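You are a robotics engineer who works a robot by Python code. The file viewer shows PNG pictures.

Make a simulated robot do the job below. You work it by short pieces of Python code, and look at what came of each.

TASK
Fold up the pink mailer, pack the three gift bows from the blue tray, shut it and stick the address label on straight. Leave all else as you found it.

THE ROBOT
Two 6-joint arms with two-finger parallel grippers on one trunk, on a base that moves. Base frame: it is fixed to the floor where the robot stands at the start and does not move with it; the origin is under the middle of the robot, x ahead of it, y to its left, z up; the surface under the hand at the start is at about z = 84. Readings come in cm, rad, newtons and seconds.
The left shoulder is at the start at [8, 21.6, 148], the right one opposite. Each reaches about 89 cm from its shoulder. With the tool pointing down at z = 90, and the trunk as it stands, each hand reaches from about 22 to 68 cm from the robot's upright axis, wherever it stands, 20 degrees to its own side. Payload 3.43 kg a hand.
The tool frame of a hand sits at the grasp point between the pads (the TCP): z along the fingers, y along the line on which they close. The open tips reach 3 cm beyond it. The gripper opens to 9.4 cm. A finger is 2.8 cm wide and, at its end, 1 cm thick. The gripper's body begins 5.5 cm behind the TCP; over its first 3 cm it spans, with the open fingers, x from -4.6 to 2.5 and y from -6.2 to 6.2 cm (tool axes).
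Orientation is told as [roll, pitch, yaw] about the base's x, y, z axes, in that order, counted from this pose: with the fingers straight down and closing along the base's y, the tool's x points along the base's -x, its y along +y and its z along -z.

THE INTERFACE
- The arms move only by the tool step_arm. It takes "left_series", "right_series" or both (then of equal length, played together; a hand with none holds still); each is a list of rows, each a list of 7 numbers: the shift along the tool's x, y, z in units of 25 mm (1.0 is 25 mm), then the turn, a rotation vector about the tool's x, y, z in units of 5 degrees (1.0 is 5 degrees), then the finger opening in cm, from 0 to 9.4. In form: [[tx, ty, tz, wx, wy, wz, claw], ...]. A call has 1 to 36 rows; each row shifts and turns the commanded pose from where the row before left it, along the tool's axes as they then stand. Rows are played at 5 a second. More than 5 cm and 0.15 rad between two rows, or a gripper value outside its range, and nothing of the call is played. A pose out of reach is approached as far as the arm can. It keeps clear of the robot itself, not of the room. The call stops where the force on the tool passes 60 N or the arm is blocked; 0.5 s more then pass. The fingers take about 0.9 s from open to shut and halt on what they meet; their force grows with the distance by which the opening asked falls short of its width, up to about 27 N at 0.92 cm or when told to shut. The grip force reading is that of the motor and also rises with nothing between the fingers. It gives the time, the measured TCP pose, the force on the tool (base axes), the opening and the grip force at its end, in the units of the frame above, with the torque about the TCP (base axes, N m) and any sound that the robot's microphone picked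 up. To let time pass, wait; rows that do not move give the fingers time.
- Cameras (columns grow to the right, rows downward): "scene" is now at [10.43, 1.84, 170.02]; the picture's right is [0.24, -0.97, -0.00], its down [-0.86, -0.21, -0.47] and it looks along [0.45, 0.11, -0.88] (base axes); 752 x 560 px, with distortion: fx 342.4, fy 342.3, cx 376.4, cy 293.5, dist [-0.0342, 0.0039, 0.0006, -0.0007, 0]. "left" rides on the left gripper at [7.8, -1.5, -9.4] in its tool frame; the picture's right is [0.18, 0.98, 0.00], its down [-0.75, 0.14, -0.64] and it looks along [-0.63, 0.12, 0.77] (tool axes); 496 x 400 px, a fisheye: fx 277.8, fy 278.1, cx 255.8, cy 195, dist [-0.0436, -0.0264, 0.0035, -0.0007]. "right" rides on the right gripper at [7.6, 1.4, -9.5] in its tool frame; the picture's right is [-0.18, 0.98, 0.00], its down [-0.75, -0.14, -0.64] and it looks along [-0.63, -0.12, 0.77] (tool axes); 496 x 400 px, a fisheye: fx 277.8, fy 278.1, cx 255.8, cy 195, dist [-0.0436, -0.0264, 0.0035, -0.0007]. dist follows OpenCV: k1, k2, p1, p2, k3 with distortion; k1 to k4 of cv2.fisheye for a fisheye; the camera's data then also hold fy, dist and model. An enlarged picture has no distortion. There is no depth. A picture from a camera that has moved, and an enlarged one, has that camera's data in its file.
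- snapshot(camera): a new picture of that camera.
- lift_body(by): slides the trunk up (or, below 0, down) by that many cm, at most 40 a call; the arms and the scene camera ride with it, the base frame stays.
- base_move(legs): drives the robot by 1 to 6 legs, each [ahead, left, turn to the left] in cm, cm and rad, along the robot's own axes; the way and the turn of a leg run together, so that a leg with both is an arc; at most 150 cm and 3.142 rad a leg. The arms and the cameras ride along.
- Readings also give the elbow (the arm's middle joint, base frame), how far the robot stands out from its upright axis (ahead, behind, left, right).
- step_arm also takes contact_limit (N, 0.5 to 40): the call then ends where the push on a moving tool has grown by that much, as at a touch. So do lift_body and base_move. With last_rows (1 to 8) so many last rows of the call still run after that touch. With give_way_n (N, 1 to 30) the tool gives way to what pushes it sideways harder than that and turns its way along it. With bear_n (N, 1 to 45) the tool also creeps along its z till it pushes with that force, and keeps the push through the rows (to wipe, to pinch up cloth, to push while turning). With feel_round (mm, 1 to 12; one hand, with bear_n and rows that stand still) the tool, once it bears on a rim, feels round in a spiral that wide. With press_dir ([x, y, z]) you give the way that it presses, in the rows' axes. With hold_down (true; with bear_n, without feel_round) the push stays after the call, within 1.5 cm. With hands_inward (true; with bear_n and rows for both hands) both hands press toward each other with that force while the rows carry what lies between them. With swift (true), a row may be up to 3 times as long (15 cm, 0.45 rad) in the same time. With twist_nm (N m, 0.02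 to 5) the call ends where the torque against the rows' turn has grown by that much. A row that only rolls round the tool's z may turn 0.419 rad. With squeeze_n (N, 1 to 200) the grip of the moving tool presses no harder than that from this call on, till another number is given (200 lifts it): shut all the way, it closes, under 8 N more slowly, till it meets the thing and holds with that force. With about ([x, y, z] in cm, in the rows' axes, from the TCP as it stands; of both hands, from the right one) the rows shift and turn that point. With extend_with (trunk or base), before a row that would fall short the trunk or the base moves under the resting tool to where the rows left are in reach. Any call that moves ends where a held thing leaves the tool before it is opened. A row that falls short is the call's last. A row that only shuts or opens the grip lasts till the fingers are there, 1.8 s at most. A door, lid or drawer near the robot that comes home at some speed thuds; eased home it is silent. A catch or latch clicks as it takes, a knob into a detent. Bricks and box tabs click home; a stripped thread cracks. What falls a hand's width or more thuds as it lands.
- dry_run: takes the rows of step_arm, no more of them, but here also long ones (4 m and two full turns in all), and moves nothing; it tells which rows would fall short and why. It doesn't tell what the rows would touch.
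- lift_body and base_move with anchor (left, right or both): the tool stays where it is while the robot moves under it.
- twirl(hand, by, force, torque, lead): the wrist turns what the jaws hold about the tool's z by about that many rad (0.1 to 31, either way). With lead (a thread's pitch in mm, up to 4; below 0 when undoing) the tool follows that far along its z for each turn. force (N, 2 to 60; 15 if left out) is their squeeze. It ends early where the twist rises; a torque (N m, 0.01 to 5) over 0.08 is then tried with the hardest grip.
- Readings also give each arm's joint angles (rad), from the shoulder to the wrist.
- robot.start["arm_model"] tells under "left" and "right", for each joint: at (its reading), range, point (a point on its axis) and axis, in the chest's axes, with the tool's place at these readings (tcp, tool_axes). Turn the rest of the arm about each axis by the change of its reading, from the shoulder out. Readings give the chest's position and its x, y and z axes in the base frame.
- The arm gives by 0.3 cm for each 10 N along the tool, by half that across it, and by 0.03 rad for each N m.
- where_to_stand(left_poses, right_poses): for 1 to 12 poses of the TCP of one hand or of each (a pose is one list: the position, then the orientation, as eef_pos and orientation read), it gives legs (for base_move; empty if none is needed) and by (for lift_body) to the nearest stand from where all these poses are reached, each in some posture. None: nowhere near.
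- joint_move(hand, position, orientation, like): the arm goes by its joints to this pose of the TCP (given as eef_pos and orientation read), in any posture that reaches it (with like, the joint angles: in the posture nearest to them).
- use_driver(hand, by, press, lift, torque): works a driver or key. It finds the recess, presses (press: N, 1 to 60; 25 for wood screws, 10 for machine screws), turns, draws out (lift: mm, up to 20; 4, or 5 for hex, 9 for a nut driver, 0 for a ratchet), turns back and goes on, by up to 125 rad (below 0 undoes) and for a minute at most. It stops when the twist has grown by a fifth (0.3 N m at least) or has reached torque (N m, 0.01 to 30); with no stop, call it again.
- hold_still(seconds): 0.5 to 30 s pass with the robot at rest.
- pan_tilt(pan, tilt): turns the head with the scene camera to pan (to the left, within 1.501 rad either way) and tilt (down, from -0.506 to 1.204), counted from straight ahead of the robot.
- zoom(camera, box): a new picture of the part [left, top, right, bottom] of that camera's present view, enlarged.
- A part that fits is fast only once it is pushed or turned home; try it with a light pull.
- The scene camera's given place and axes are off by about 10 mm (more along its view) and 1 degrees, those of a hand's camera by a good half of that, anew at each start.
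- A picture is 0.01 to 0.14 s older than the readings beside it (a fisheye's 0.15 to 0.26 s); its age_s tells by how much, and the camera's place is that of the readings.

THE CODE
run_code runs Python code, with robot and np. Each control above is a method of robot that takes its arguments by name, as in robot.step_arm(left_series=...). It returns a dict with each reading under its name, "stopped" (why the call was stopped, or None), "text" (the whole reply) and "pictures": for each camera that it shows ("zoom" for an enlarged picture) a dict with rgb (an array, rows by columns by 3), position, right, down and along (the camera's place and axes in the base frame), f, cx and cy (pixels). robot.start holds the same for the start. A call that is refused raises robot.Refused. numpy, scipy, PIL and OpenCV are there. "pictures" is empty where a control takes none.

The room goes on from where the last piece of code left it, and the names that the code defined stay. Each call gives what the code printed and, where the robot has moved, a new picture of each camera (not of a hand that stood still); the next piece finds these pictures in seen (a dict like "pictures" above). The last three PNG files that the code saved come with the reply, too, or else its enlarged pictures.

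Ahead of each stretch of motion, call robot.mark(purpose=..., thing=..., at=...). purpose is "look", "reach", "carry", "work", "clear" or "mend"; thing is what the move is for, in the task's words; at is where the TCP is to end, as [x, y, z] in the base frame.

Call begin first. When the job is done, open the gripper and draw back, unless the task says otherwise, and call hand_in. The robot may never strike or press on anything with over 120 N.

Request:
begin()

```text
The code runs in /workdir/runs/start0.
clock: 0.0
left_eef_pos: [60.62, 20.4, 108.09]
left_orientation: [0.001, -0.002, -0.001]
left_ft_force: [0.0, -0.4, -0.5]
left_wrist_torque: [-0.03, -0.01, 0.02]
left_width: 9.41
left_gripper_force: 0.1
left_joint angles: [-0.023, 0.546, 0.0, 1.447, 0.0, -1.993, 0.023]
left_elbow: [30.11, 21.17, 118.99]
right_eef_pos: [56.47, -20.08, 102.67]
right_orientation: [0.001, -0.001, 0.0]
right_ft_force: [0.2, -0.7, -0.3]
right_wrist_torque: [0.02, 0.02, 0.0]
right_width: 9.41
right_gripper_force: 0.0
right_joint angles: [-0.03, 0.393, 0.0, 1.52, 0.0, -1.911, 0.03]
right_elbow: [25.52, -20.88, 115.86]
trunk travel left (down, up): [-81.1, 2.9]
robot x, y, heading: [0.01, 0.14, -0.004]
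stands out: [65.1, 33.2, 30.5, 30.4]
chest position: [0.15, 0.18, 147.97]
chest axes: [[1.0, 0.0, -0.0003], [0.0, 1.0, 0.0], [0.0003, 0.0, 1.0]]
head pan, tilt: [0.243, 1.084]
at 0 s; pictures: scene, right, left
```

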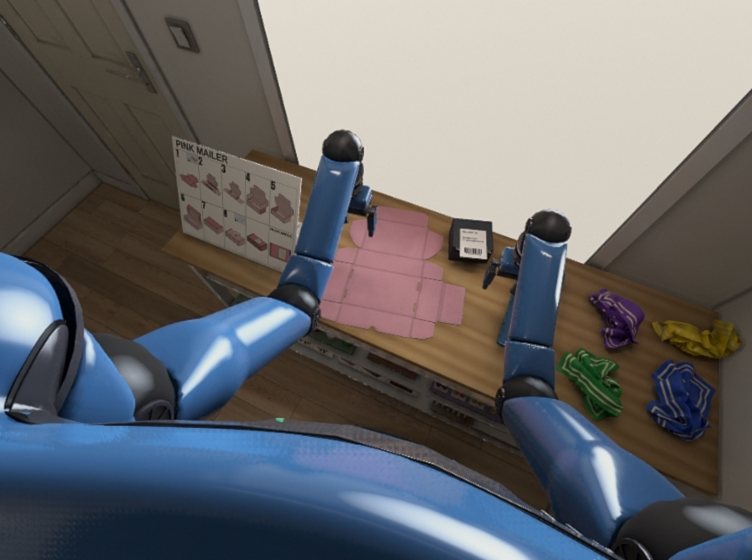

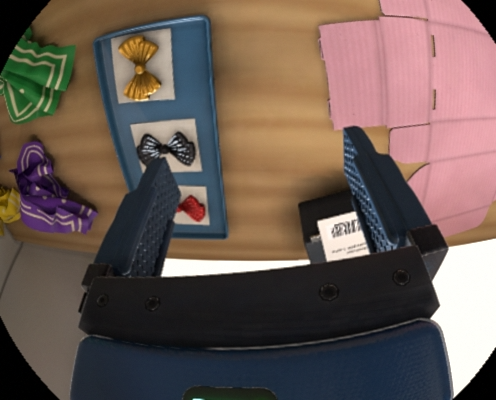

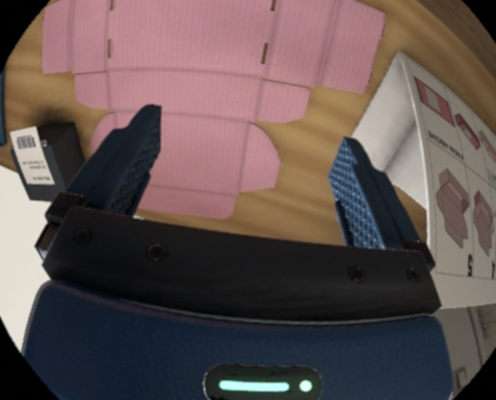

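```python
import numpy as np, cv2
from PIL import Image
print(robot.start.keys())
for k,v in robot.start['pictures'].items():
    print(k,{a:(b if a!='rgb' else b.shape) for a,b in v.items()})
z=robot.zoom(camera='scene',box=[165,125,315,275])
p=z['pictures']['zoom']; print({a:(b if a!='rgb' else b.shape) for a,b in p.items()})
Image.fromarray(p['rgb']).save('card.png')
z=robot.zoom(camera='scene',box=[305,190,505,350])
p=z['pictures']['zoom']; zs1=p
Image.fromarray(p['rgb']).save('blank.png')
print(robot.start['arm_model'])
```

```text
dict_keys(['stopped', 'text', 'clock', 'left_eef_pos', 'left_orientation', 'left_ft_force', 'left_wrist_torque', 'left_width', 'left_gripper_force', 'left_joint angles', 'left_elbow', 'right_eef_pos', 'right_orientation', 'right_ft_force', 'right_wrist_torque', 'right_width', 'right_gripper_force', 'right_joint angles', 'right_elbow', 'trunk travel left (down, up)', 'robot x, y, heading', 'stands out', 'chest position', 'chest axes', 'head pan, tilt', 'pictures', 'arm_model'])
scene {'position': array([ 10.43,   1.84, 170.02]), 'right': array([ 2.408e-01, -9.706e-01, -1.000e-04]), 'down': array([-0.8581, -0.2129, -0.4673]), 'along': array([ 0.4535,  0.1126, -0.8841]), 'f': 342.4, 'cx': 376.4, 'cy': 293.5, 'fy': 342.3, 'dist': array([-0.0342,  0.0039,  0.0006, -0.0007,  0.    ]), 'model': 'radial', 'age_s': 0.088, 'rgb': (560, 752, 3)}
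right {'position': array([ 48.9 , -18.74, 111.93]), 'right': array([1.846e-01, 9.828e-01, 5.000e-04]), 'down': array([ 0.7537, -0.1419,  0.6417]), 'along': array([ 0.6308, -0.1181, -0.767 ]), 'f': 277.8, 'cx': 255.8, 'cy': 195.0, 'fy': 278.1, 'dist': array([-0.0436, -0.0264,  0.0035, -0.0007]), 'model': 'fisheye', 'age_s': 0.195, 'rgb': (400, 496, 3)}
left {'position': array([ 52.83,  18.87, 117.36]), 'right': array([-0.1842,  0.9829, -0.0011]), 'down': array([0.7542, 0.142 , 0.641 ]), 'along': array([ 0.6303,  0.1172, -0.7675]), 'f': 277.8, 'cx': 255.8, 'cy': 195.0, 'fy': 278.1, 'dist': array([-0.0436, -0.0264,  0.0035, -0.0007]), 'model': 'fisheye', 'age_s': 0.236, 'rgb': (400, 496, 3)}
{'position': array([ 10.43,   1.84, 170.02]), 'right': array([ 2.408e-01, -9.706e-01, -1.000e-04]), 'down': array([-0.8581, -0.2129, -0.4673]), 'along': array([ 0.4535,  0.1126, -0.8841]), 'f': 1249.9, 'cx': 881.7, 'cy': 628.3, 'age_s': 0.088, 'rgb': (561, 752, 3)}
{'left': {'at': [-0.02286, 0.54646, 0.0, 1.4474, 0.0, -1.99386, 0.02286], 'range': [[-1.8675, 1.8675], [-1.15192, 2.16421], [0.0, 0.0], [0.03491, 2.56563], [-2.86234, 2.86234], [-2.00713, 2.00713], [-3.00197, 3.00197]], 'point': [[7.95, 21.56, 10.21], [7.96, 21.56, 0.02], [13.61, 21.43, -9.27], [29.96, 21.06, -29.01], [40.74, 20.81, -28.21], [60.42, 20.36, -19.34], [60.42, 20.36, -26.34]], 'axis': [[-0.0003, 0.0, 1.0], [-0.0229, -0.9997, 0.0], [0.0, 0.0, 0.0], [-0.0229, -0.9997, 0.0], [-0.9115, 0.0209, -0.4108], [-0.0229, -0.9997, 0.0], [-0.0003, 0.0, 1.0]], 'slides': [False, False, False, False, False, False, False], 'tcp': [60.43, 20.36, -39.84], 'tool_axes': [[-1.0, 0.0, -0.0003], [0.0, 1.0, 0.0], [0.0003, 0.0, -1.0]]}, 'right': {'at': [-0.03037, 0.392, 0.0, 1.51931, 0.0, -1.91131, 0.03037], 'range': [[-1.8675, 1.8675], [-1.15192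, 2.16421], [0.0, 0.0], [0.03491, 2.56563], [-2.86234, 2.86234], [-2.00713, 2.00713], [-3.00197, 3.00197]], 'point': [[7.95, -21.56, 10.21], [7.96, -21.56, 0.02], [12.11, -21.44, -10.02], [25.23, -21.04, -32.05], [36.04, -20.71, -32.14], [56.38, -20.1, -24.92], [56.38, -20.1, -31.92]], 'axis': [[0.0003, 0.0, -1.0], [0.0303, -0.9995, 0.0], [0.0, 0.0, 0.0], [0.0303, -0.9995, 0.0], [0.942, 0.0285, 0.3343], [0.0303, -0.9995, 0.0001], [0.0003, -0.0001, -1.0]], 'slides': [False, False, False, False, False, False, False], 'tcp': [56.39, -20.1, -45.42], 'tool_axes': [[-1.0, 0.0001, -0.0003], [0.0001, 1.0, -0.0001], [0.0003, -0.0001, -1.0]]}}
at 0 s; pictures: card.png, blank.png
```

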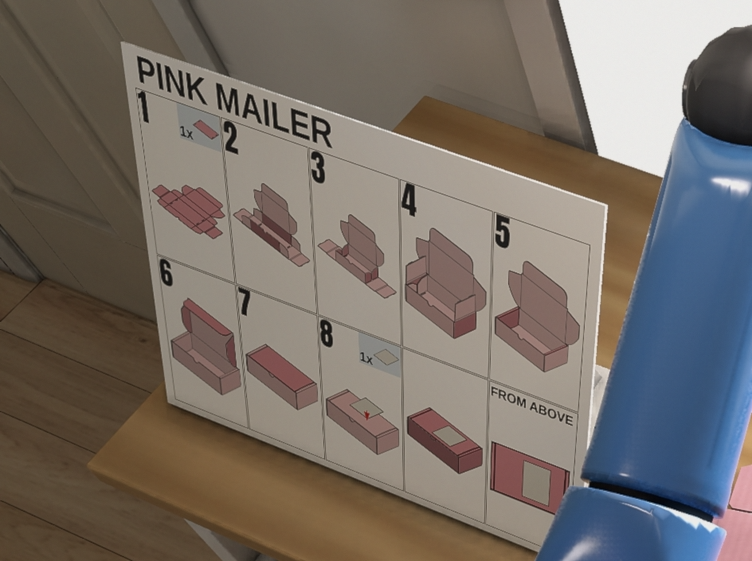

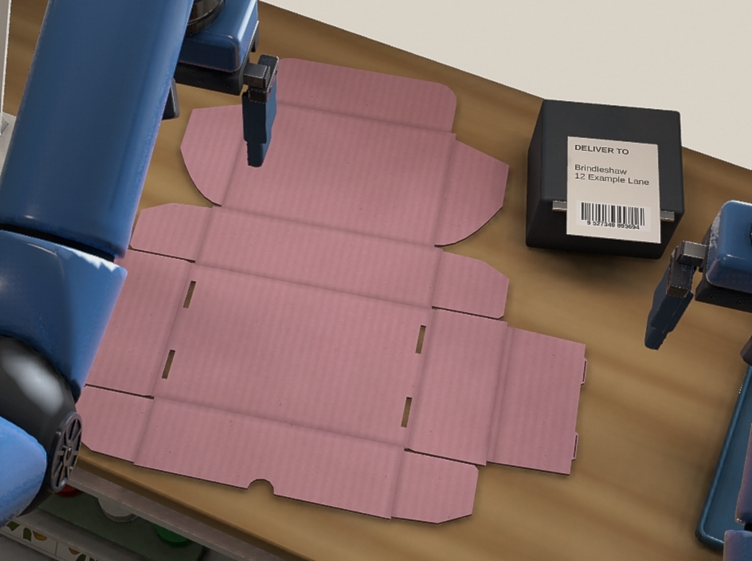

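```python
def zz(cam,box,name=None):
    p=robot.zoom(camera=cam,box=box)['pictures']['zoom']
    if name: Image.fromarray(p['rgb']).save(name)
    return p
p=zz('scene',[172,140,252,210],'c1.png')
p=zz('scene',[230,160,305,230],'c2.png')
p=zz('scene',[180,190,295,275],'c3.png')
```

```text
at 0 s; pictures: c1.png, c2.png, c3.png
```

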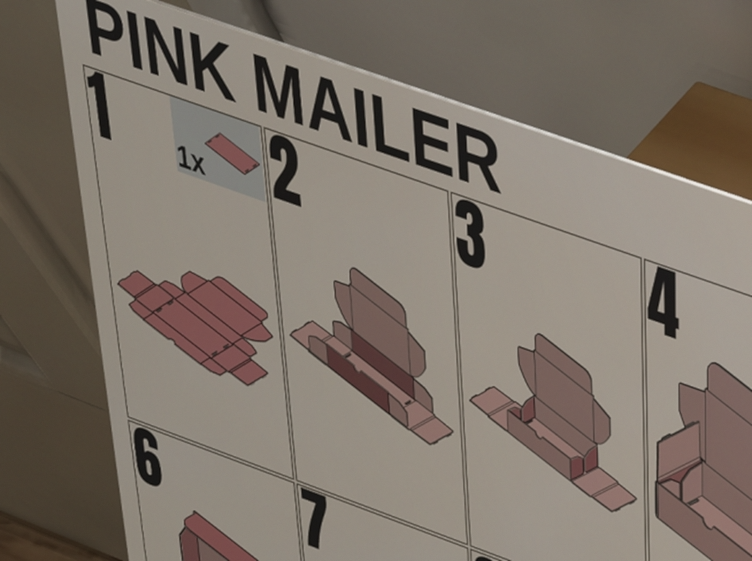

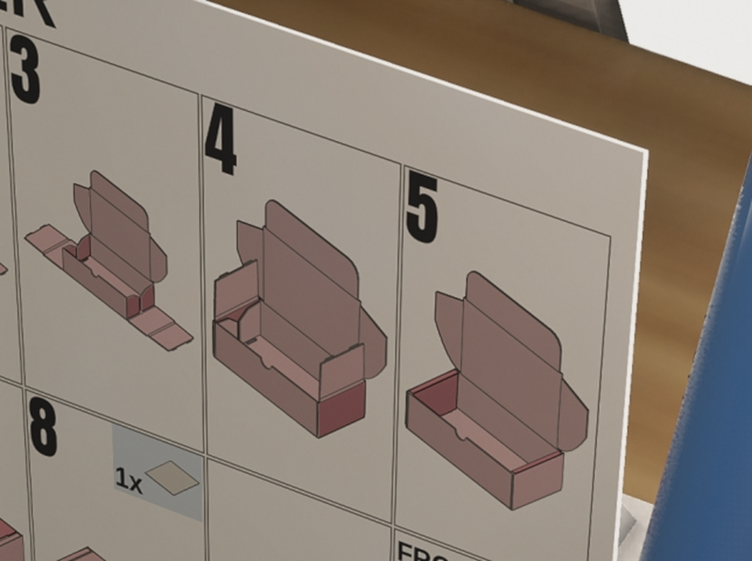

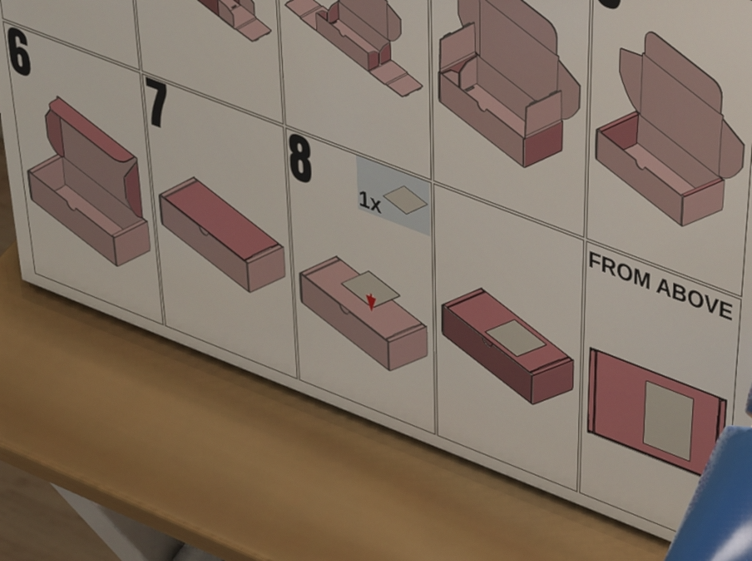

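```python
from scipy.spatial.transform import Rotation as Rot
def ray(p,u,v):
    f=p['f']; fy=p.get('fy',f)
    pt=np.array([[[u,v]]],float)
    K=np.array([[f,0,p['cx']],[0,fy,p['cy']],[0,0,1]])
    m=p.get('model')
    if m=='fisheye': x,y=cv2.fisheye.undistortPoints(pt,K,np.array(p['dist']))[0,0]
    elif m=='radial': x,y=cv2.undistortPoints(pt,K,np.array(p['dist']))[0,0]
    else: x,y=(u-p['cx'])/f,(v-p['cy'])/fy
    d=x*np.array(p['right'])+y*np.array(p['down'])+np.array(p['along'])
    return np.array(p['position'],float),d/np.linalg.norm(d)
def onz(p,u,v,z):
    o,d=ray(p,u,v); return o+d*(z-o[2])/d[2]
def onplane(p,u,v,pt,n):
    o,d=ray(p,u,v); n=np.array(n,float); return o+d*((np.array(pt)-o)@n)/(d@n)
def proj(p,P):
    P=np.atleast_2d(np.array(P,float))-np.array(p['position'])
    c=np.stack([P@p['right'],P@p['down'],P@p['along']],1)
    f=p['f']; fy=p.get('fy',f); m=p.get('model')
    if m=='fisheye':
        r=np.hypot(c[:,0],c[:,1]); th=np.arctan2(r,c[:,2]); k=p['dist']
        td=th*(1+k[0]*th**2+k[1]*th**4+k[2]*th**6+k[3]*th**8)
        s=td/np.maximum(r,1e-9); x=c[:,0]*s; y=c[:,1]*s
    else:
        x=c[:,0]/c[:,2]; y=c[:,1]/c[:,2]
        if m=='radial':
            k=p['dist']; r2=x*x+y*y; g=1+k[0]*r2+k[1]*r2*r2+k[4]*r2**3
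            x,y=x*g+2*k[2]*x*y+k[3]*(r2+2*x*x), y*g+k[2]*(r2+2*y*y)+2*k[3]*x*y
    return np.stack([x*f+p['cx'],y*fy+p['cy']],1)
def tri(*obs):
    A=np.zeros((3,3));b=np.zeros(3); rs=[]
    for p,u,v in obs:
        o,d=ray(p,u,v); M=np.eye(3)-np.outer(d,d); A+=M; b+=M@o; rs.append((o,M))
    X=np.linalg.solve(A,b)
    return X,[round(float(np.linalg.norm(M@(X-o))),2) for o,M in rs]
def ortho(p,x0,x1,y0,y1,z,s=20,name=None,grid=5):
    # image: up=+x, left=+y
    H=int((x1-x0)*s); W=int((y1-y0)*s)
    xs=x1-(np.arange(H)+.5)/s; ys=y1-(np.arange(W)+.5)/s
    X,Y=np.meshgrid(xs,ys,indexing='ij')
    uv=proj(p,np.stack([X.ravel(),Y.ravel(),np.full(X.size,z)],1)).astype(np.float32)
    im=cv2.remap(p['rgb'],uv[:,0].reshape(H,W),uv[:,1].reshape(H,W),cv2.INTER_CUBIC)
    im=np.ascontiguousarray(im)
    if grid:
        for x in np.arange(np.ceil(x0/grid)*grid,x1,grid):
            r=int((x1-x)*s); cv2.line(im,(0,r),(12,r),(255,255,0),1); cv2.putText(im,'%g'%x,(14,r+4),0,0.4,(255,255,0),1)
            for y in np.arange(np.ceil(y0/grid)*grid,y1,grid):
                cv2.drawMarker(im,(int((y1-y)*s),r),(0,255,255),cv2.MARKER_CROSS,5,1)
        for y in np.arange(np.ceil(y0/grid)*grid,y1,grid):
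            c=int((y1-y)*s); cv2.line(im,(c,0),(c,12),(255,255,0),1); cv2.putText(im,'%g'%y,(c-8,24),0,0.4,(255,255,0),1)
    if name: Image.fromarray(im).save(name)
    return im
S0=robot.start['pictures']
ortho(zs1,35,80,-20,28,84,20,'o1.png')
ortho(S0['left'],35,80,-20,28,84,20,'o2.png')
ortho(S0['right'],35,80,-38,10,84,20,'o3.png')
```

```text
at 0 s; pictures: o1.png, o2.png, o3.png
```

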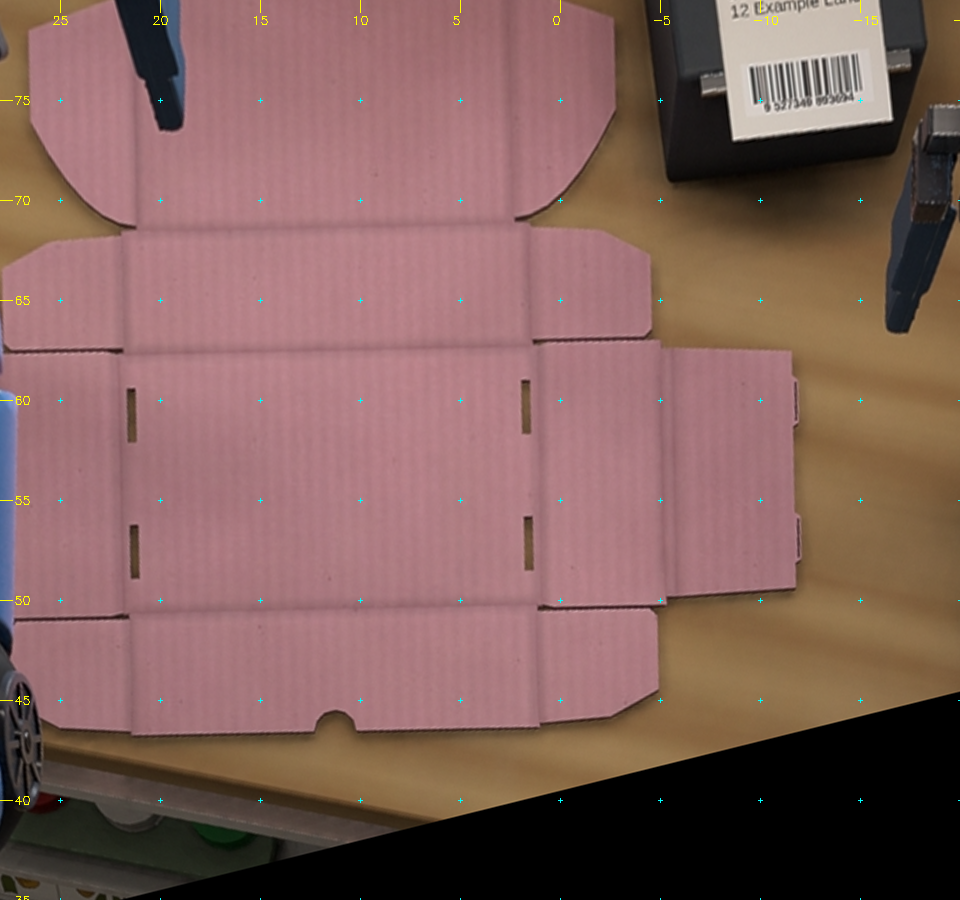

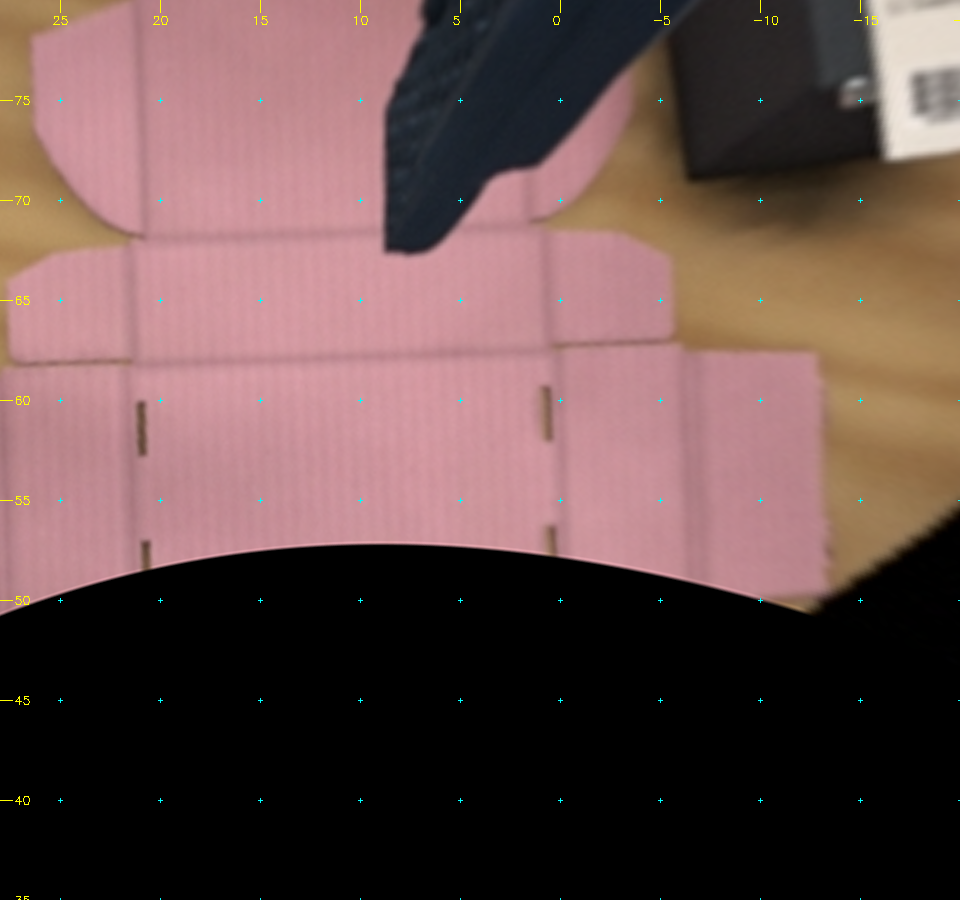

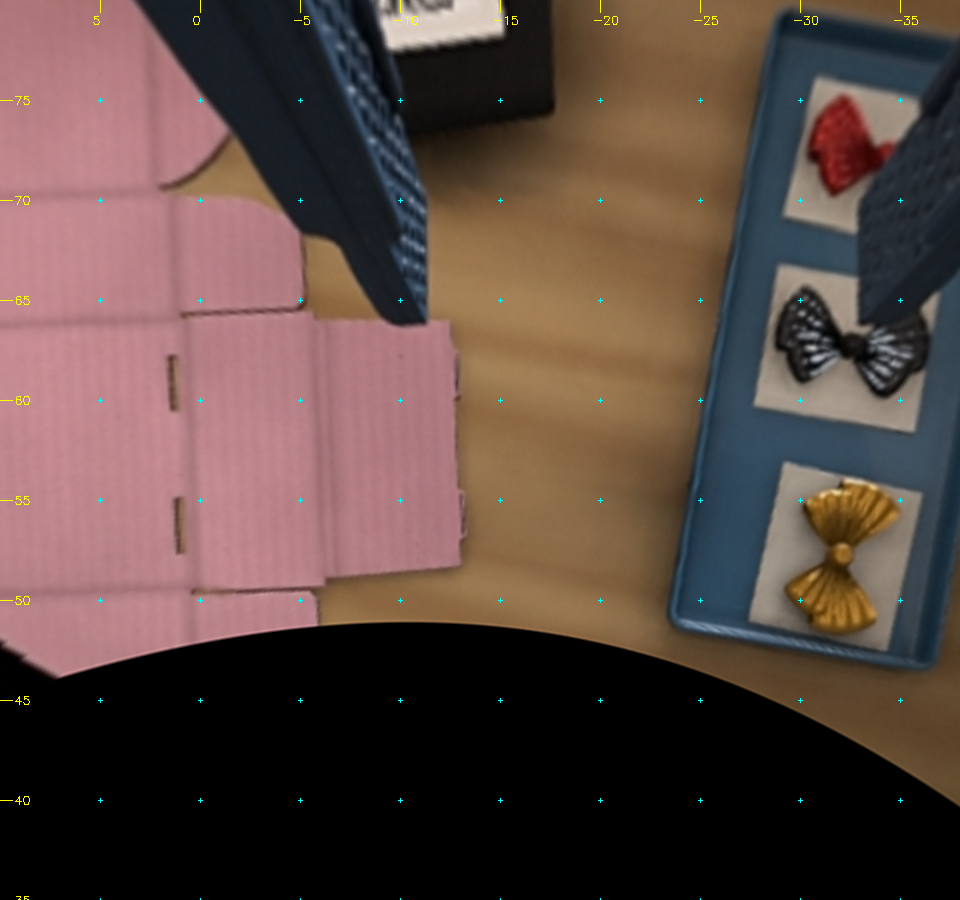

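```python
zA=zz('scene',[400,265,480,345],'a.png')
zB=zz('scene',[315,275,405,345],'b.png')
zC=zz('scene',[345,195,455,275],'c.png')
```

```text
at 0 s; pictures: a.png, b.png, c.png
```

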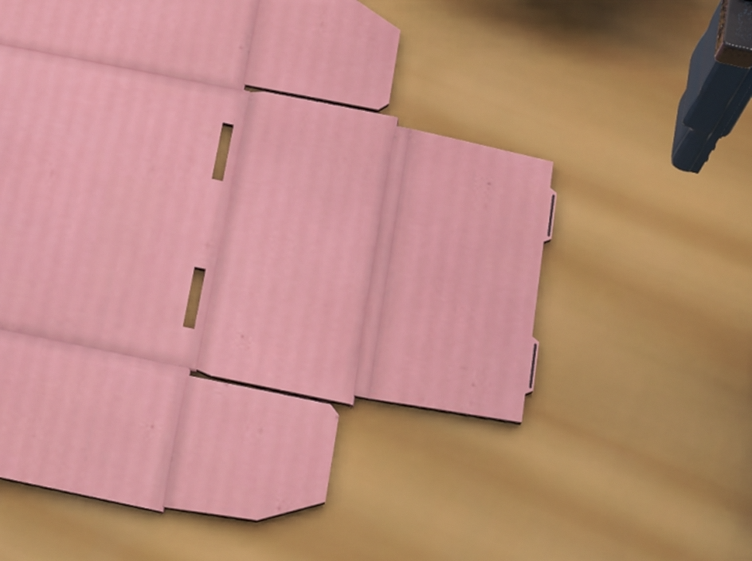

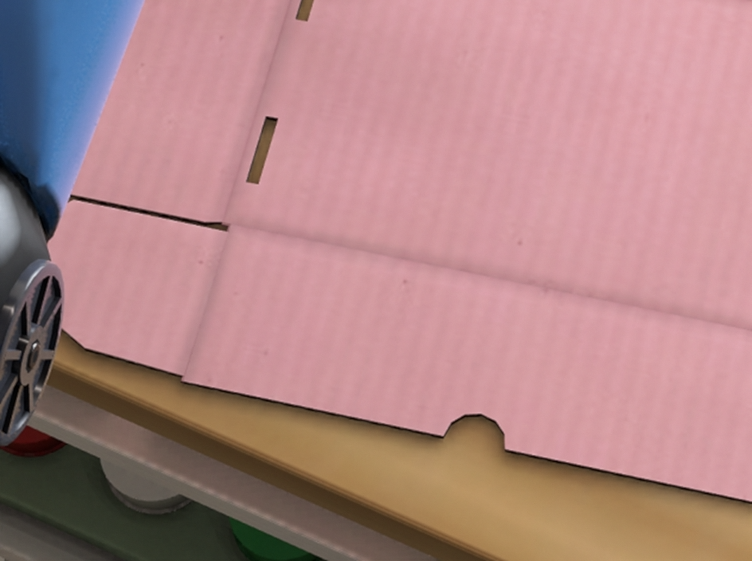

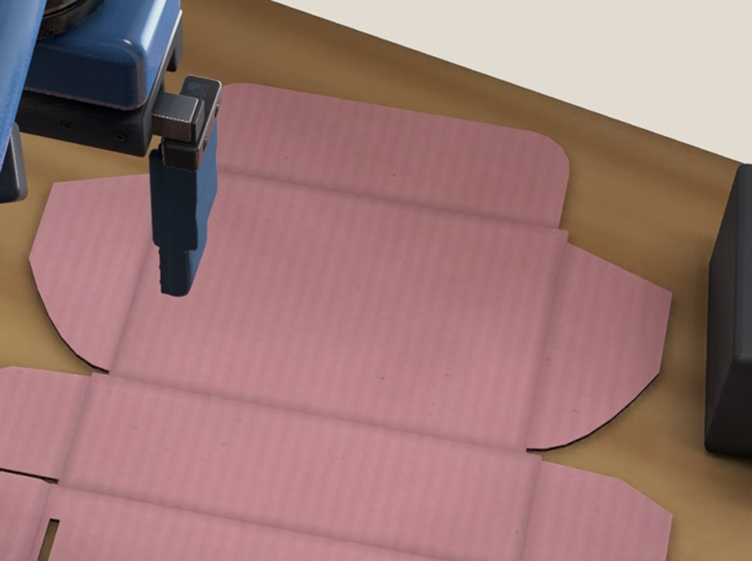

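```python
zD=zz('right',[290,0,496,166],'a.png')
zE=zz('right',[70,0,270,250],'b.png')
zF=zz('scene',[435,205,505,275],'c.png')
```

```text
at 0 s; pictures: a.png, b.png, c.png
```

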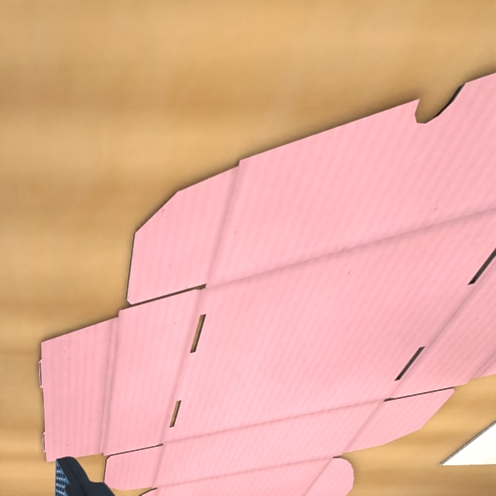

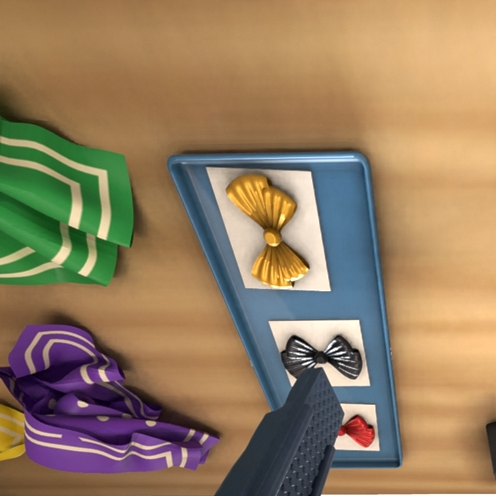

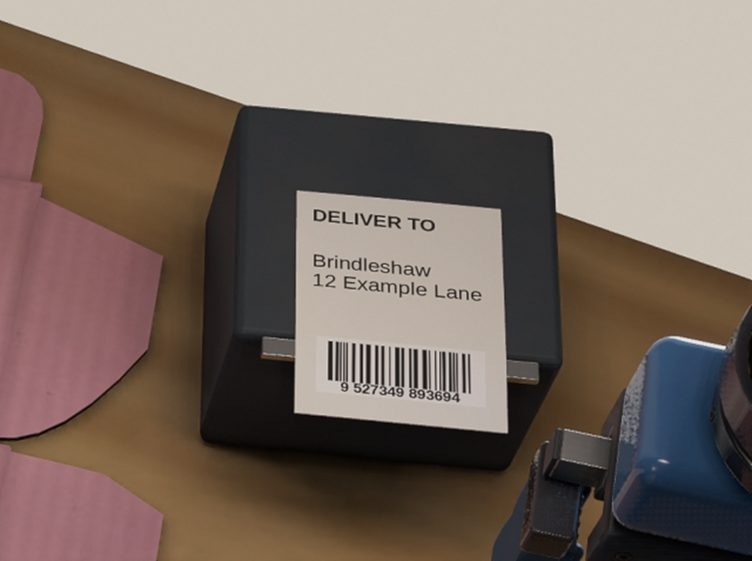

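```python
zL1=zz('left',[30,0,230,200],'a.png')
zL2=zz('left',[200,0,400,200],'b.png')
zR1=zz('right',[305,10,465,170],'c.png')
for p in (zL1,zL2,zR1): print({a:(b if a!='rgb' else b.shape) for a,b in p.items()})
```

```text
{'position': array([ 52.83,  18.87, 117.36]), 'right': array([-0.1842,  0.9829, -0.0011]), 'down': array([0.7542, 0.142 , 0.641 ]), 'along': array([ 0.6303,  0.1172, -0.7675]), 'f': 228.6, 'cx': 490.0, 'cy': 490.0, 'age_s': 0.236, 'rgb': (496, 496, 3)}
{'position': array([ 52.83,  18.87, 117.36]), 'right': array([-0.1842,  0.9829, -0.0011]), 'down': array([0.7542, 0.142 , 0.641 ]), 'along': array([ 0.6303,  0.1172, -0.7675]), 'f': 458.6, 'cx': 127.1, 'cy': 486.4, 'age_s': 0.236, 'rgb': (496, 496, 3)}
{'position': array([ 48.9 , -18.74, 111.93]), 'right': array([1.846e-01, 9.828e-01, 5.000e-04]), 'down': array([ 0.7537, -0.1419,  0.6417]), 'along': array([ 0.6308, -0.1181, -0.767 ]), 'f': 383.4, 'cx': -69.1, 'cy': 514.7, 'age_s': 0.195, 'rgb': (496, 496, 3)}
at 0 s; pictures: a.png, b.png, c.png
```

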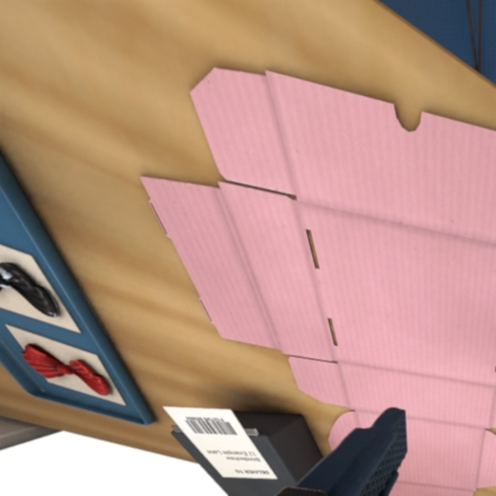

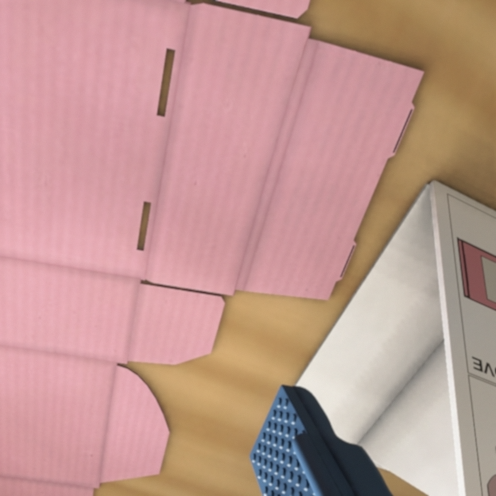

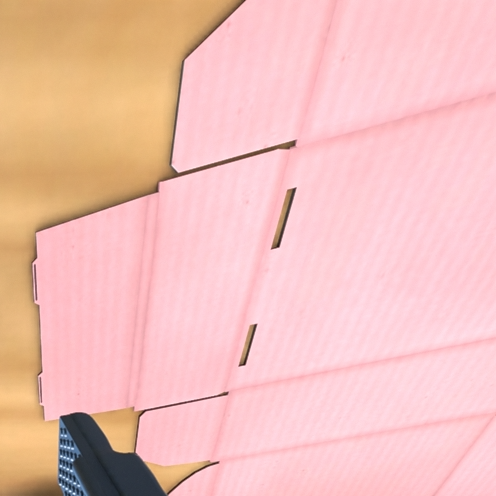

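```python
obs={
'Rin_front':[(zA,521,421),(zR1,37,232),(zL1,141,176)],
'Rin_back':[(zA,553,162),(zR1,45,420),(zL1,221,337)],
'Rout_front':[(zA,353,403),(zR1,160,181),(zL1,219,181)],
'slotRF':[(zA,194,297),(zR1,284,218),(zL1,313,248)],
'slotRB':[(zA,222,152),(zR1,248,345),(zL1,333,332)],
'FW_R':[(zA,164,510),(zD,240,160),(zL1,267,71)],
'earRF1':[(zA,257,519),(zD,178,192),(zL1,215,68)],
'earRF2':[(zA,325,502),(zD,135,232),(zL1,191,91)],
'notchL':[(zB,444,435),(zD,466,84),(zL1,421,112)],
'notchR':[(zB,505,449),(zD,418,99),(zL1,394,104)],
'slotLF':[(zB,262,150),(zL2,166,82)],
'slotLB':[(zs1,189,294),(zL2,144,226),(zD,410,363)],
}
for k,o in obs.items():
    X,r=tri(*o); print(k,X.round(2),r,' RL:',tri(*o[1:])[0].round(2) if len(o)>2 else '')
```

```text
Rin_front [ 50.91 -12.48  84.2 ] [0.76, 0.94, 0.65]  RL: [ 51.02 -12.9   84.38]
Rin_back [ 62.66 -12.15  84.56] [0.78, 1.01, 0.45]  RL: [ 62.85 -12.52  84.71]
Rout_front [49.96 -5.92 84.18] [0.62, 0.82, 0.66]  RL: [50.02 -6.31 84.33]
slotRF [52.85  1.07 84.42] [0.52, 0.83, 0.66]  RL: [52.93  0.74 84.59]
slotRB [59.76  1.23 84.43] [0.59, 0.89, 0.56]  RL: [59.87  0.91 84.65]
FW_R [43.67  0.47 84.25] [0.48, 0.67, 0.63]  RL: [43.7   0.14 84.32]
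earRF1 [44.26 -3.13 84.29] [0.6, 0.74, 0.67]  RL: [44.33 -3.52 84.44]
earRF2 [45.61 -5.57 84.17] [0.63, 0.78, 0.68]  RL: [45.67 -5.97 84.3 ]
notchL [43.3  11.78 84.64] [0.39, 0.61, 0.58]  RL: [43.39 11.48 84.81]
notchR [43.33  9.68 84.49] [0.4, 0.61, 0.59]  RL: [43.38  9.38 84.61]
slotLF [51.6  20.76 85.66] [0.1, 0.1]  RL: 
slotLB [59.01 21.08 84.68] [0.25, 0.54, 0.69]  RL: [59.04 20.87 84.87]
at 0 s; pictures: none, as the robot has not moved
```

```python
def zoom_at(cam,ref,P,half):
    P=np.array(P,float)
    c=np.array([P+[a*half,b*half,0] for a in(-1,1) for b in(-1,1)])
    uv=proj(ref,c); H,W=ref['rgb'].shape[:2]
    l,t=uv.min(0); r,b=uv.max(0)
    l=max(l,0);t=max(t,0);r=min(r,W);b=min(b,H)
    if r-l<8 or b-t<8: return None
    return robot.zoom(camera=cam,box=[int(l),int(t),int(np.ceil(r)),int(np.ceil(b))])['pictures']['zoom']
def mosaic(cam,ref,x0,x1,y0,y1,z,s=20,tile=12):
    H=int((x1-x0)*s); W=int((y1-y0)*s)
    xs=x1-(np.arange(H)+.5)/s; ys=y1-(np.arange(W)+.5)/s
    X,Y=np.meshgrid(xs,ys,indexing='ij'); P=np.stack([X.ravel(),Y.ravel(),np.full(X.size,z)],1)
    out=np.zeros((H*W,3),np.uint8); best=np.zeros(H*W)
    for cx in np.arange(x0+tile/2,x1+tile/2,tile):
        for cy in np.arange(y0+tile/2,y1+tile/2,tile):
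            try: p=zoom_at(cam,ref,[cx,cy,z],tile/2+.5)
            except Exception as e: p=None
            if p is None: continue
            uv=proj(p,P); h,w=p['rgb'].shape[:2]
            ok=(uv[:,0]>1)&(uv[:,0]<w-2)&(uv[:,1]>1)&(uv[:,1]<h-2)&((P-p['position'])@p['along']>0)&(best<p['f'])
            im=cv2.remap(p['rgb'],uv[:,0].reshape(H,W).astype(np.float32),uv[:,1].reshape(H,W).astype(np.float32),cv2.INTER_LINEAR).reshape(-1,3)
            out[ok]=im[ok]; best[ok]=p['f']
    return out.reshape(H,W,3)
import time; t=time.time()
MX=(40,90,-17,40)
M={c:mosaic(c,S0[c],*MX,84.3,s=20,tile=15) for c in ('scene','left','right')}
for c in M: Image.fromarray(M[c]).save('m_%s.png'%c)
print(time.time()-t)
```

```text
65.98323845863342
at 0 s; pictures: m_scene.png, m_left.png, m_right.png
```

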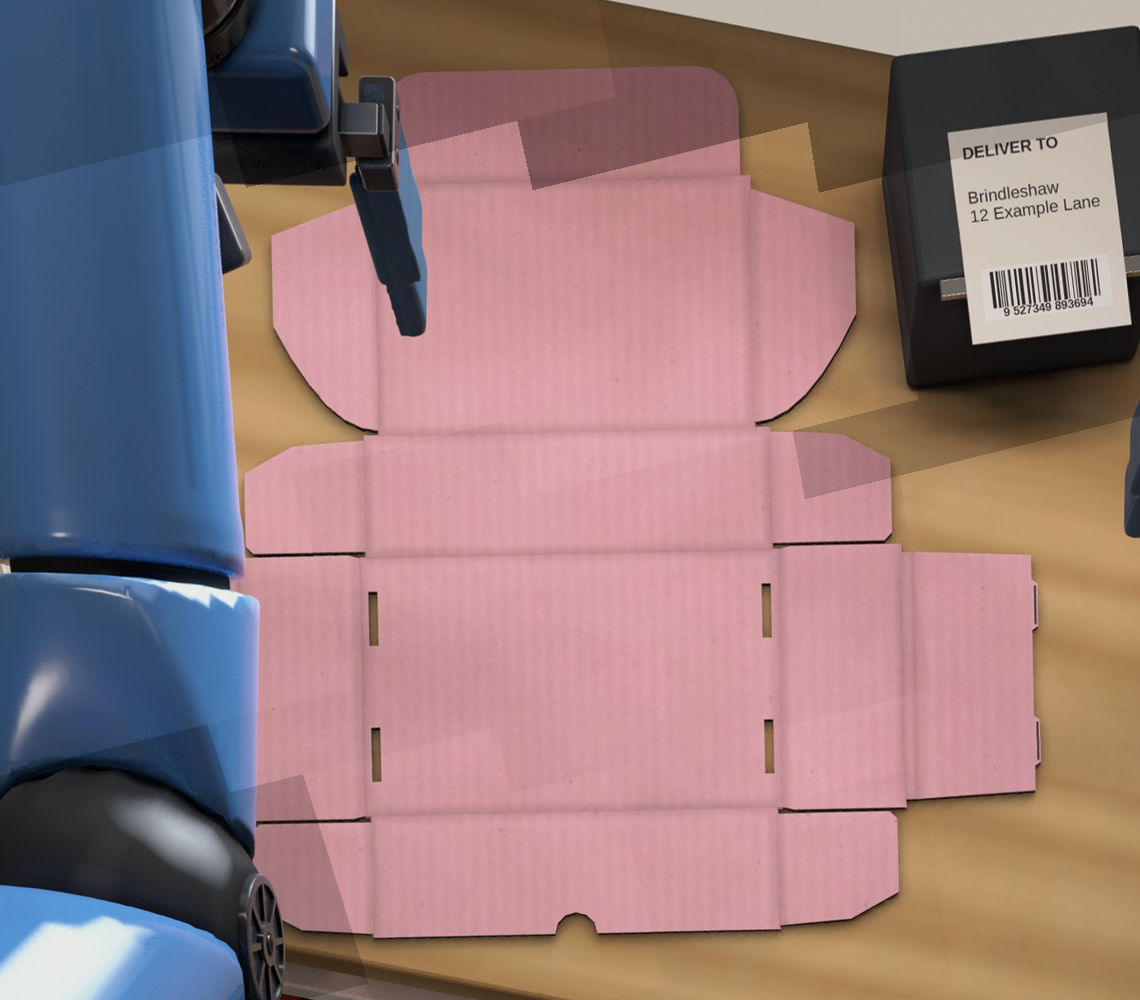

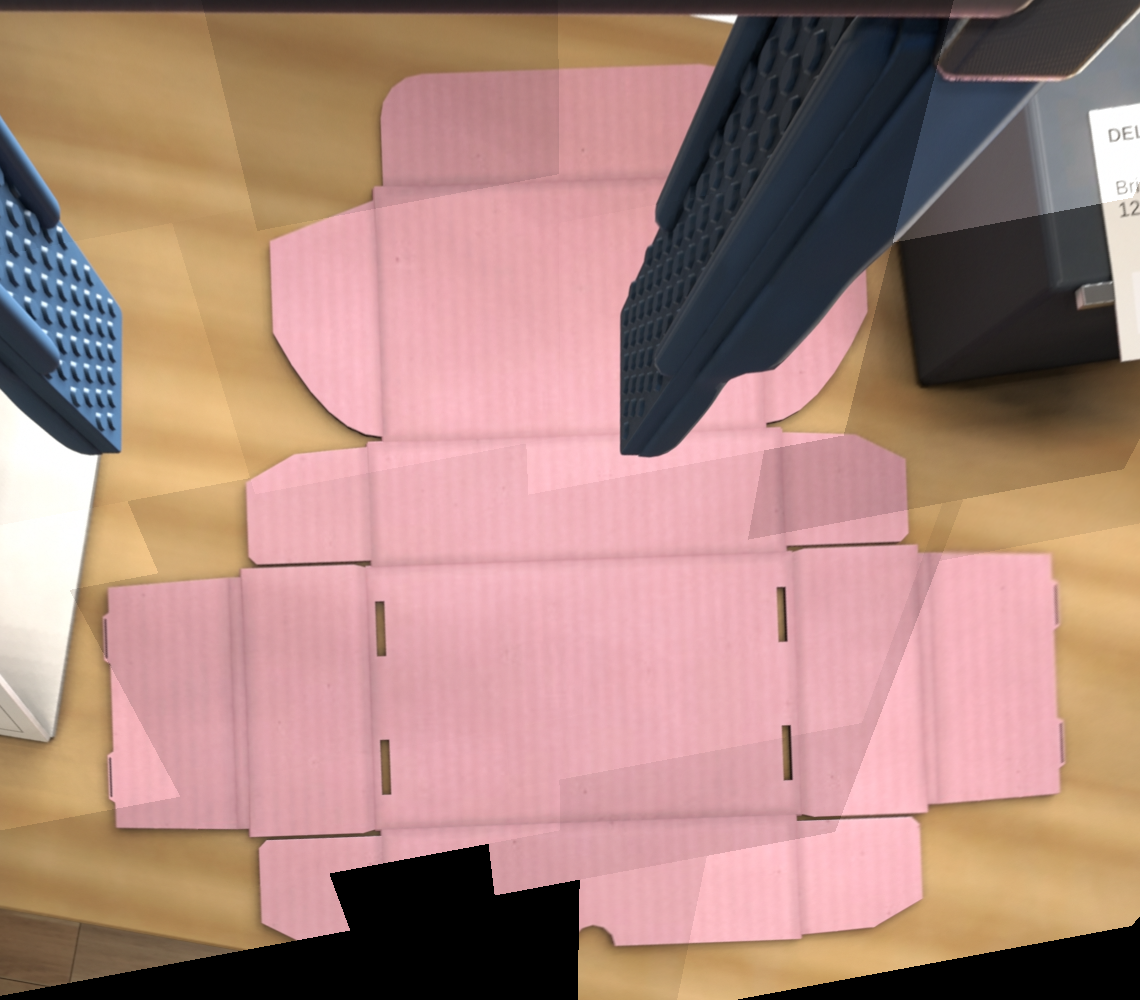

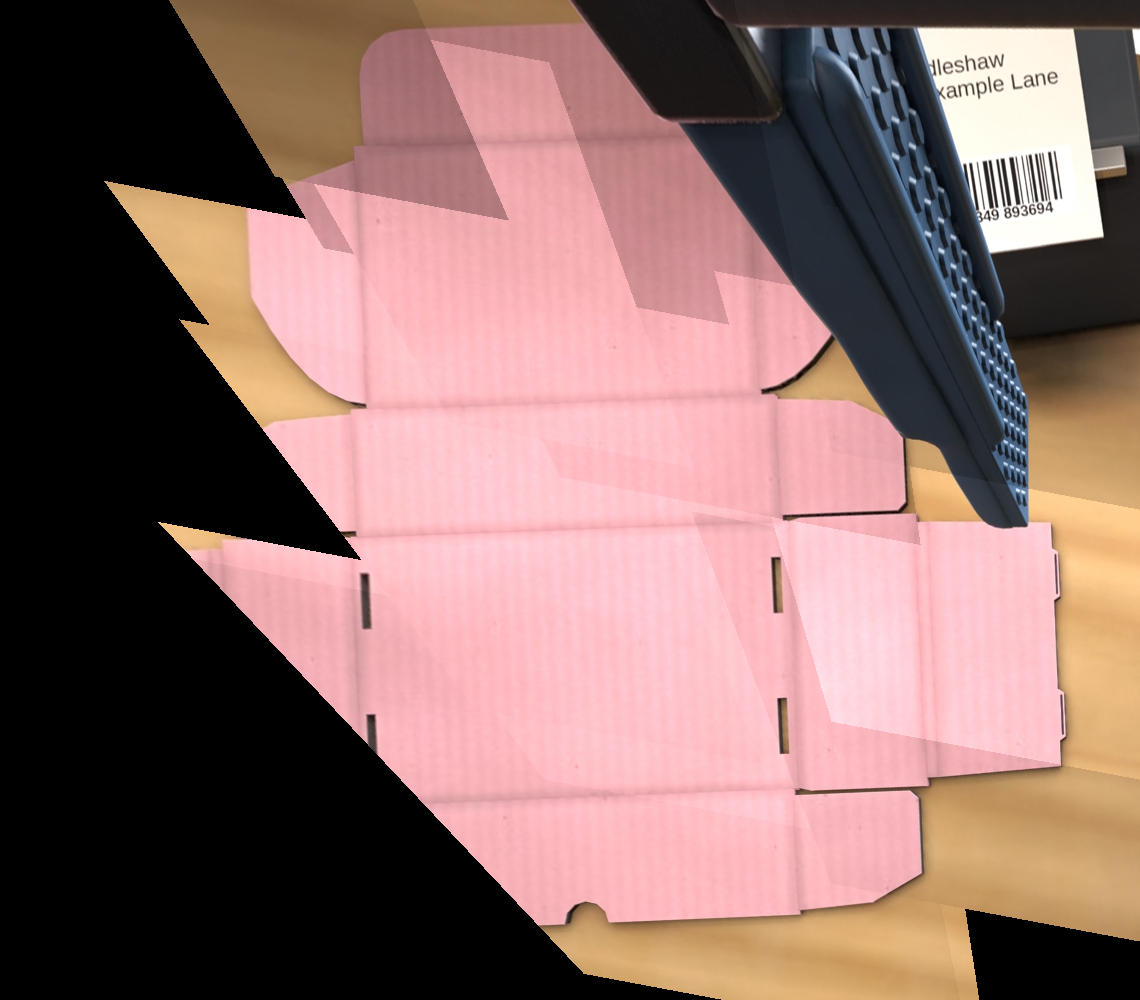

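```python
from scipy.optimize import least_squares
F={'slotLB':((373,619),(380,629),(365,601)),'slotLF':((376,755),(385,767),None),'slotRB':((767,610),(782,614),(777,585)),'slotRF':((769,746),(787,753),(783,726)),
'RinF':((1035,791),(1060,793),(1061,765)),'RinB':((1031,555),(1051,554),(1051,522)),'RoutB':((901,544),(917,545),(916,514)),'RoutF':((906,807),(928,811),(929,785)),
'FWR':((781,929),(801,938),(802,914)),'lidL':(None,(373,186),(354,146)),'lfL1':((272,235),(270,240),None),'lfL2':((273,327),(273,333),(251,296)),
'BWL':((363,436),(368,442),(351,409)),'BWR':((770,427),(781,427),(777,395)),'eRB1':((890,459),(906,459),None),'eRB2':((843,434),(856,435),(853,401)),
'eRF1':((898,893),(923,898),(922,872)),'eRF2':((852,918),(874,926),(874,901)),'notchR':((598,932),(615,945),(609,921)),'eLB':((245,473),(247,480),None),'eLB3':((254,554),(256,564),None),
'tuckL':((415,72),(413,75),(392,32)),'lfR2':((857,313),(868,312),None),'cLF':((366,818),(377,831),None)}
cams=('scene','left','right')
def pink(im):
    f=im.astype(float)+1; return np.clip(((f[...,2]/f[...,1])-0.78)/0.2,0,1)*np.clip((f.sum(2)-150)/150,0,1)
PM={c:cv2.GaussianBlur(pink(M[c]).astype(np.float32),(0,0),1.0) for c in cams}
F2={}
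for k,v in F.items():
    i0=[i for i in range(3) if v[i] is not None][0]; c0,r0=v[i0]; h=32 if k.startswith('slot') else 14
    T=PM[cams[i0]][r0-h:r0+h+1,c0-14:c0+15]; out=[None]*3; out[i0]=(c0,r0)
    for i in range(i0+1,3):
        if v[i] is None: continue
        c,r=v[i]; I=PM[cams[i]][r-h-4:r+h+5,c-18:c+19]
        R_=cv2.matchTemplate(cv2.resize(I,None,fx=4,fy=4),cv2.resize(T,None,fx=4,fy=4),cv2.TM_CCOEFF_NORMED)
        _,mx,_,loc=cv2.minMaxLoc(R_); out[i]=(c-4+loc[0]/4,r-4+loc[1]/4)
        if mx<0.85 or max(abs(out[i][0]-c),abs(out[i][1]-r))>3: out[i]=(c,r)
    F2[k]=out
def mpt(c,r,z=84.3): return np.array([90-(r+.5)/20,40-(c+.5)/20,z])
def camR(p): return np.stack([p['right'],p['down'],p['along']],1)
def toolR(o): return Rot.from_euler('xyz',o).as_matrix()@np.diag([-1,1,-1.])
st=robot.start
TP={h:(np.array(st[h+'_eef_pos']),toolR(st[h+'_orientation'])) for h in('left','right')}
# directions in the camera frame
def cdir(p,P):
    d=camR(p).T@(P-p['position']); return d/np.linalg.norm(d)
OB=[(k,i,cdir(S0[cams[i]],mpt(*v[i]))) for k,v in F2.items() for i in range(3) if v[i] is not None]
tips=[('left',1,1,mpt(122,452)),('left',1,-1,mpt(122,316)),('left',-1,1,mpt(621,454)),('left',-1,-1,mpt(621,316)),('right',1,1,mpt(1028,526)),('right',1,-1,mpt(1028,400))]
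for h,sy,sx,P in tips:
    o=S0[h]['position']; d=P-o; t,R=TP[h]; ol=R.T@(o-t); dl=R.T@d
    print(h,sy,sx,(ol+dl*(3-ol[2])/dl[2]).round(2))
keys=list(F2)
def res(x,tipw=1):
    r=[]; C=x[:18].reshape(3,6); Pn=x[18:18+3*len(keys)].reshape(-1,3); w,tz=x[-2:]
    Rs=[Rot.from_rotvec(C[i,3:]).as_matrix()@camR(S0[cams[i]]) for i in range(3)]; Os=[S0[cams[i]]['position']+C[i,:3] for i in range(3)]
    for k,i,d in OB:
        v=Pn[keys.index(k)]-Os[i]; dw=Rs[i]@d; r+=list((v-dw*(v@dw))/0.04)
    for h,sy,sx,P in tips:
        i=cams.index(h); t,R=TP[h]; X=t+R@np.array([sx*w,sy*4.7,tz]); dw=Rs[i]@cdir(S0[h],P); v=X-Os[i]; r+=list((v-dw*(v@dw))/0.06*tipw)
    r+=list(C[0,:3]/0.8)+list(C[0,3:]/0.012)
    for i in(1,2): r+=list(C[i,:3]/0.4)+list(C[i,3:]/0.007)
    r+=[(tz-3)/0.15]
    zs=[Pn[keys.index(k),2] for k in('slotLB','slotLF','slotRB','slotRF')]
    r+=list((np.array(zs)-np.mean(zs))/0.03)
    return np.array(r)
x0=np.concatenate([np.zeros(18),np.concatenate([mpt(*[q for q in F2[k] if q is not None][0]) for k in keys]),[1.0,3.0]])
sol=least_squares(res,x0); x=sol.x
print(sol.cost,len(sol.fun)); print(x[:18].reshape(3,6).round(3),x[-2:])
for k,P in zip(keys,x[18:-2].reshape(-1,3)): print(k,P.round(2))
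```

```text
left 1 1 [2.4  4.03 3.  ]
left 1 -1 [-0.12  4.03  3.  ]
left -1 1 [ 2.43 -5.23  3.  ]
left -1 -1 [-0.13 -5.23  3.  ]
right 1 1 [1.02 4.58 3.  ]
right 1 -1 [-1.77  4.58  3.  ]
18.622818324519802 233
[[-5.340e-01 -1.433e+00  2.807e+00  2.000e-03  1.000e-03  1.600e-02]
 [ 9.500e-01  5.920e-01  6.000e-02 -2.000e-03 -8.000e-03  0.000e+00]
 [-1.990e-01  2.920e-01 -3.280e-01 -5.000e-03  0.000e+00 -4.000e-03]] [1.31501607 3.06079229]
slotLB [59.8  21.55 83.96]
slotLF [52.78 21.28 83.95]
slotRB [60.59  1.14 83.96]
slotRF [53.57  0.92 83.94]
RinF [ 51.45 -12.9   83.93]
RinB [ 63.62 -12.49  84.  ]
RoutB [64.11 -5.73 83.95]
RoutF [50.54 -6.24 83.88]
FWR [44.13  0.14 83.83]
lidL [82.31 21.91 84.05]
lfL1 [79.94 27.23 83.53]
lfL2 [74.79 26.96 84.06]
BWL [69.28 22.23 83.98]
BWR [70.07  1.14 83.96]
eRB1 [68.44 -5.1  84.03]
eRB2 [69.69 -2.65 84.04]
eRF1 [46.08 -5.9  83.87]
eRF2 [44.74 -3.51 83.88]
notchR [43.82  9.65 83.88]
eLB [67.54 28.42 83.54]
eLB3 [63.13 27.82 83.89]
tuckL [87.99 19.78 84.13]
lfR2 [75.96 -3.27 84.02]
cLF [49.53 21.75 83.89]
at 0 s; pictures: none, as the robot has not moved
```

```python
AM=robot.start['arm_model']
def fk(h,q,chest):
    m=AM[h]; R=np.eye(3); t=np.zeros(3); pts=[]
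    for i in range(7):
        a=np.array(m['axis'][i],float); p=np.array(m['point'][i],float); pts.append(R@p+t+chest)
        if np.linalg.norm(a)<.5: continue
        Ri=Rot.from_rotvec(a/np.linalg.norm(a)*(q[i]-m['at'][i])).as_matrix()
        t=t+R@(p-Ri@p); R=R@Ri
    return R@np.array(m['tcp'])+t+chest, R@np.array(m['tool_axes']).T, pts
def ik(h,P,R,chest,q0=None):
    m=AM[h]; idx=[0,1,3,4,5,6]; rg=np.array(m['range'])[idx]
    q0=np.array(m['at'] if q0 is None else q0,float)
    def f(z):
        q=np.zeros(7); q[idx]=z; p,r,_=fk(h,q,chest)
        return np.concatenate([p-P,20*Rot.from_matrix(r@R.T).as_rotvec()])
    s=least_squares(f,np.clip(q0[idx],rg[:,0]+1e-3,rg[:,1]-1e-3),bounds=(rg[:,0],rg[:,1]),max_nfev=60)
    q=np.zeros(7); q[idx]=s.x
    return q,np.linalg.norm(s.fun)
# closed-form check for a vertical tool
L1=np.hypot(22.0,29.03);L2=np.hypot(30.47,9.67)
for low in (0,8,12,16,20):
    s=''
    for z in (87,93,100,106):
        dz=148-low-(z+20.5); ok=[]
        for r in np.arange(15,70,.5):
            d=np.hypot(r,dz)
            if d>L1+L2-.3: continue
            a=np.arccos(np.clip((L2*L2+d*d-L1*L1)/(2*L2*d),-1,1)); e=np.pi-np.arccos((L1*L1+L2*L2-d*d)/(2*L1*L2))
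            fore=-np.arctan2(dz,r)+a
            if fore+np.pi/2<2.0 and e<2.5: ok.append(r)
        s+=' z%d:%s'%(z,(ok[0],ok[-1]) if ok else None)
    print(low,s.replace('np.float64',''))
CAL=x[:18].reshape(3,6).copy()
def fixS(p,i):
    q=dict(p); R=Rot.from_rotvec(CAL[i,3:]).as_matrix()
    q['position']=np.array(p['position'])+CAL[i,:3]
    for k in('right','down','along'): q[k]=R@np.array(p[k])
    return q
zK=zz('left',[330,20,496,330],'a.png')
zcard=zz('scene',[165,125,315,275])
ortho(fixS(S0['scene'],0),20,110,-90,90,83.8,6,'b.png',grid=10)
```

```text
0  z87:((15.0), (54.5)) z93:((15.0), (58.5)) z100:((15.0), (62.0)) z106:((15.0), (64.5))
8  z87:((15.0), (59.5)) z93:((15.0), (62.5)) z100:((45.0), (65.0)) z106:((54.0), (66.5))
12  z87:((15.0), (61.5)) z93:((15.0), (64.0)) z100:((51.5), (66.0)) z106:((57.5), (67.0))
16  z87:((15.0), (63.5)) z93:((47.0), (65.5)) z100:((56.0), (67.0)) z106:((60.5), (67.5))
20  z87:((15.0), (64.5)) z93:((53.0), (66.5)) z100:((59.0), (67.5)) z106:((62.5), (68.0))
at 0 s; pictures: a.png, b.png
```

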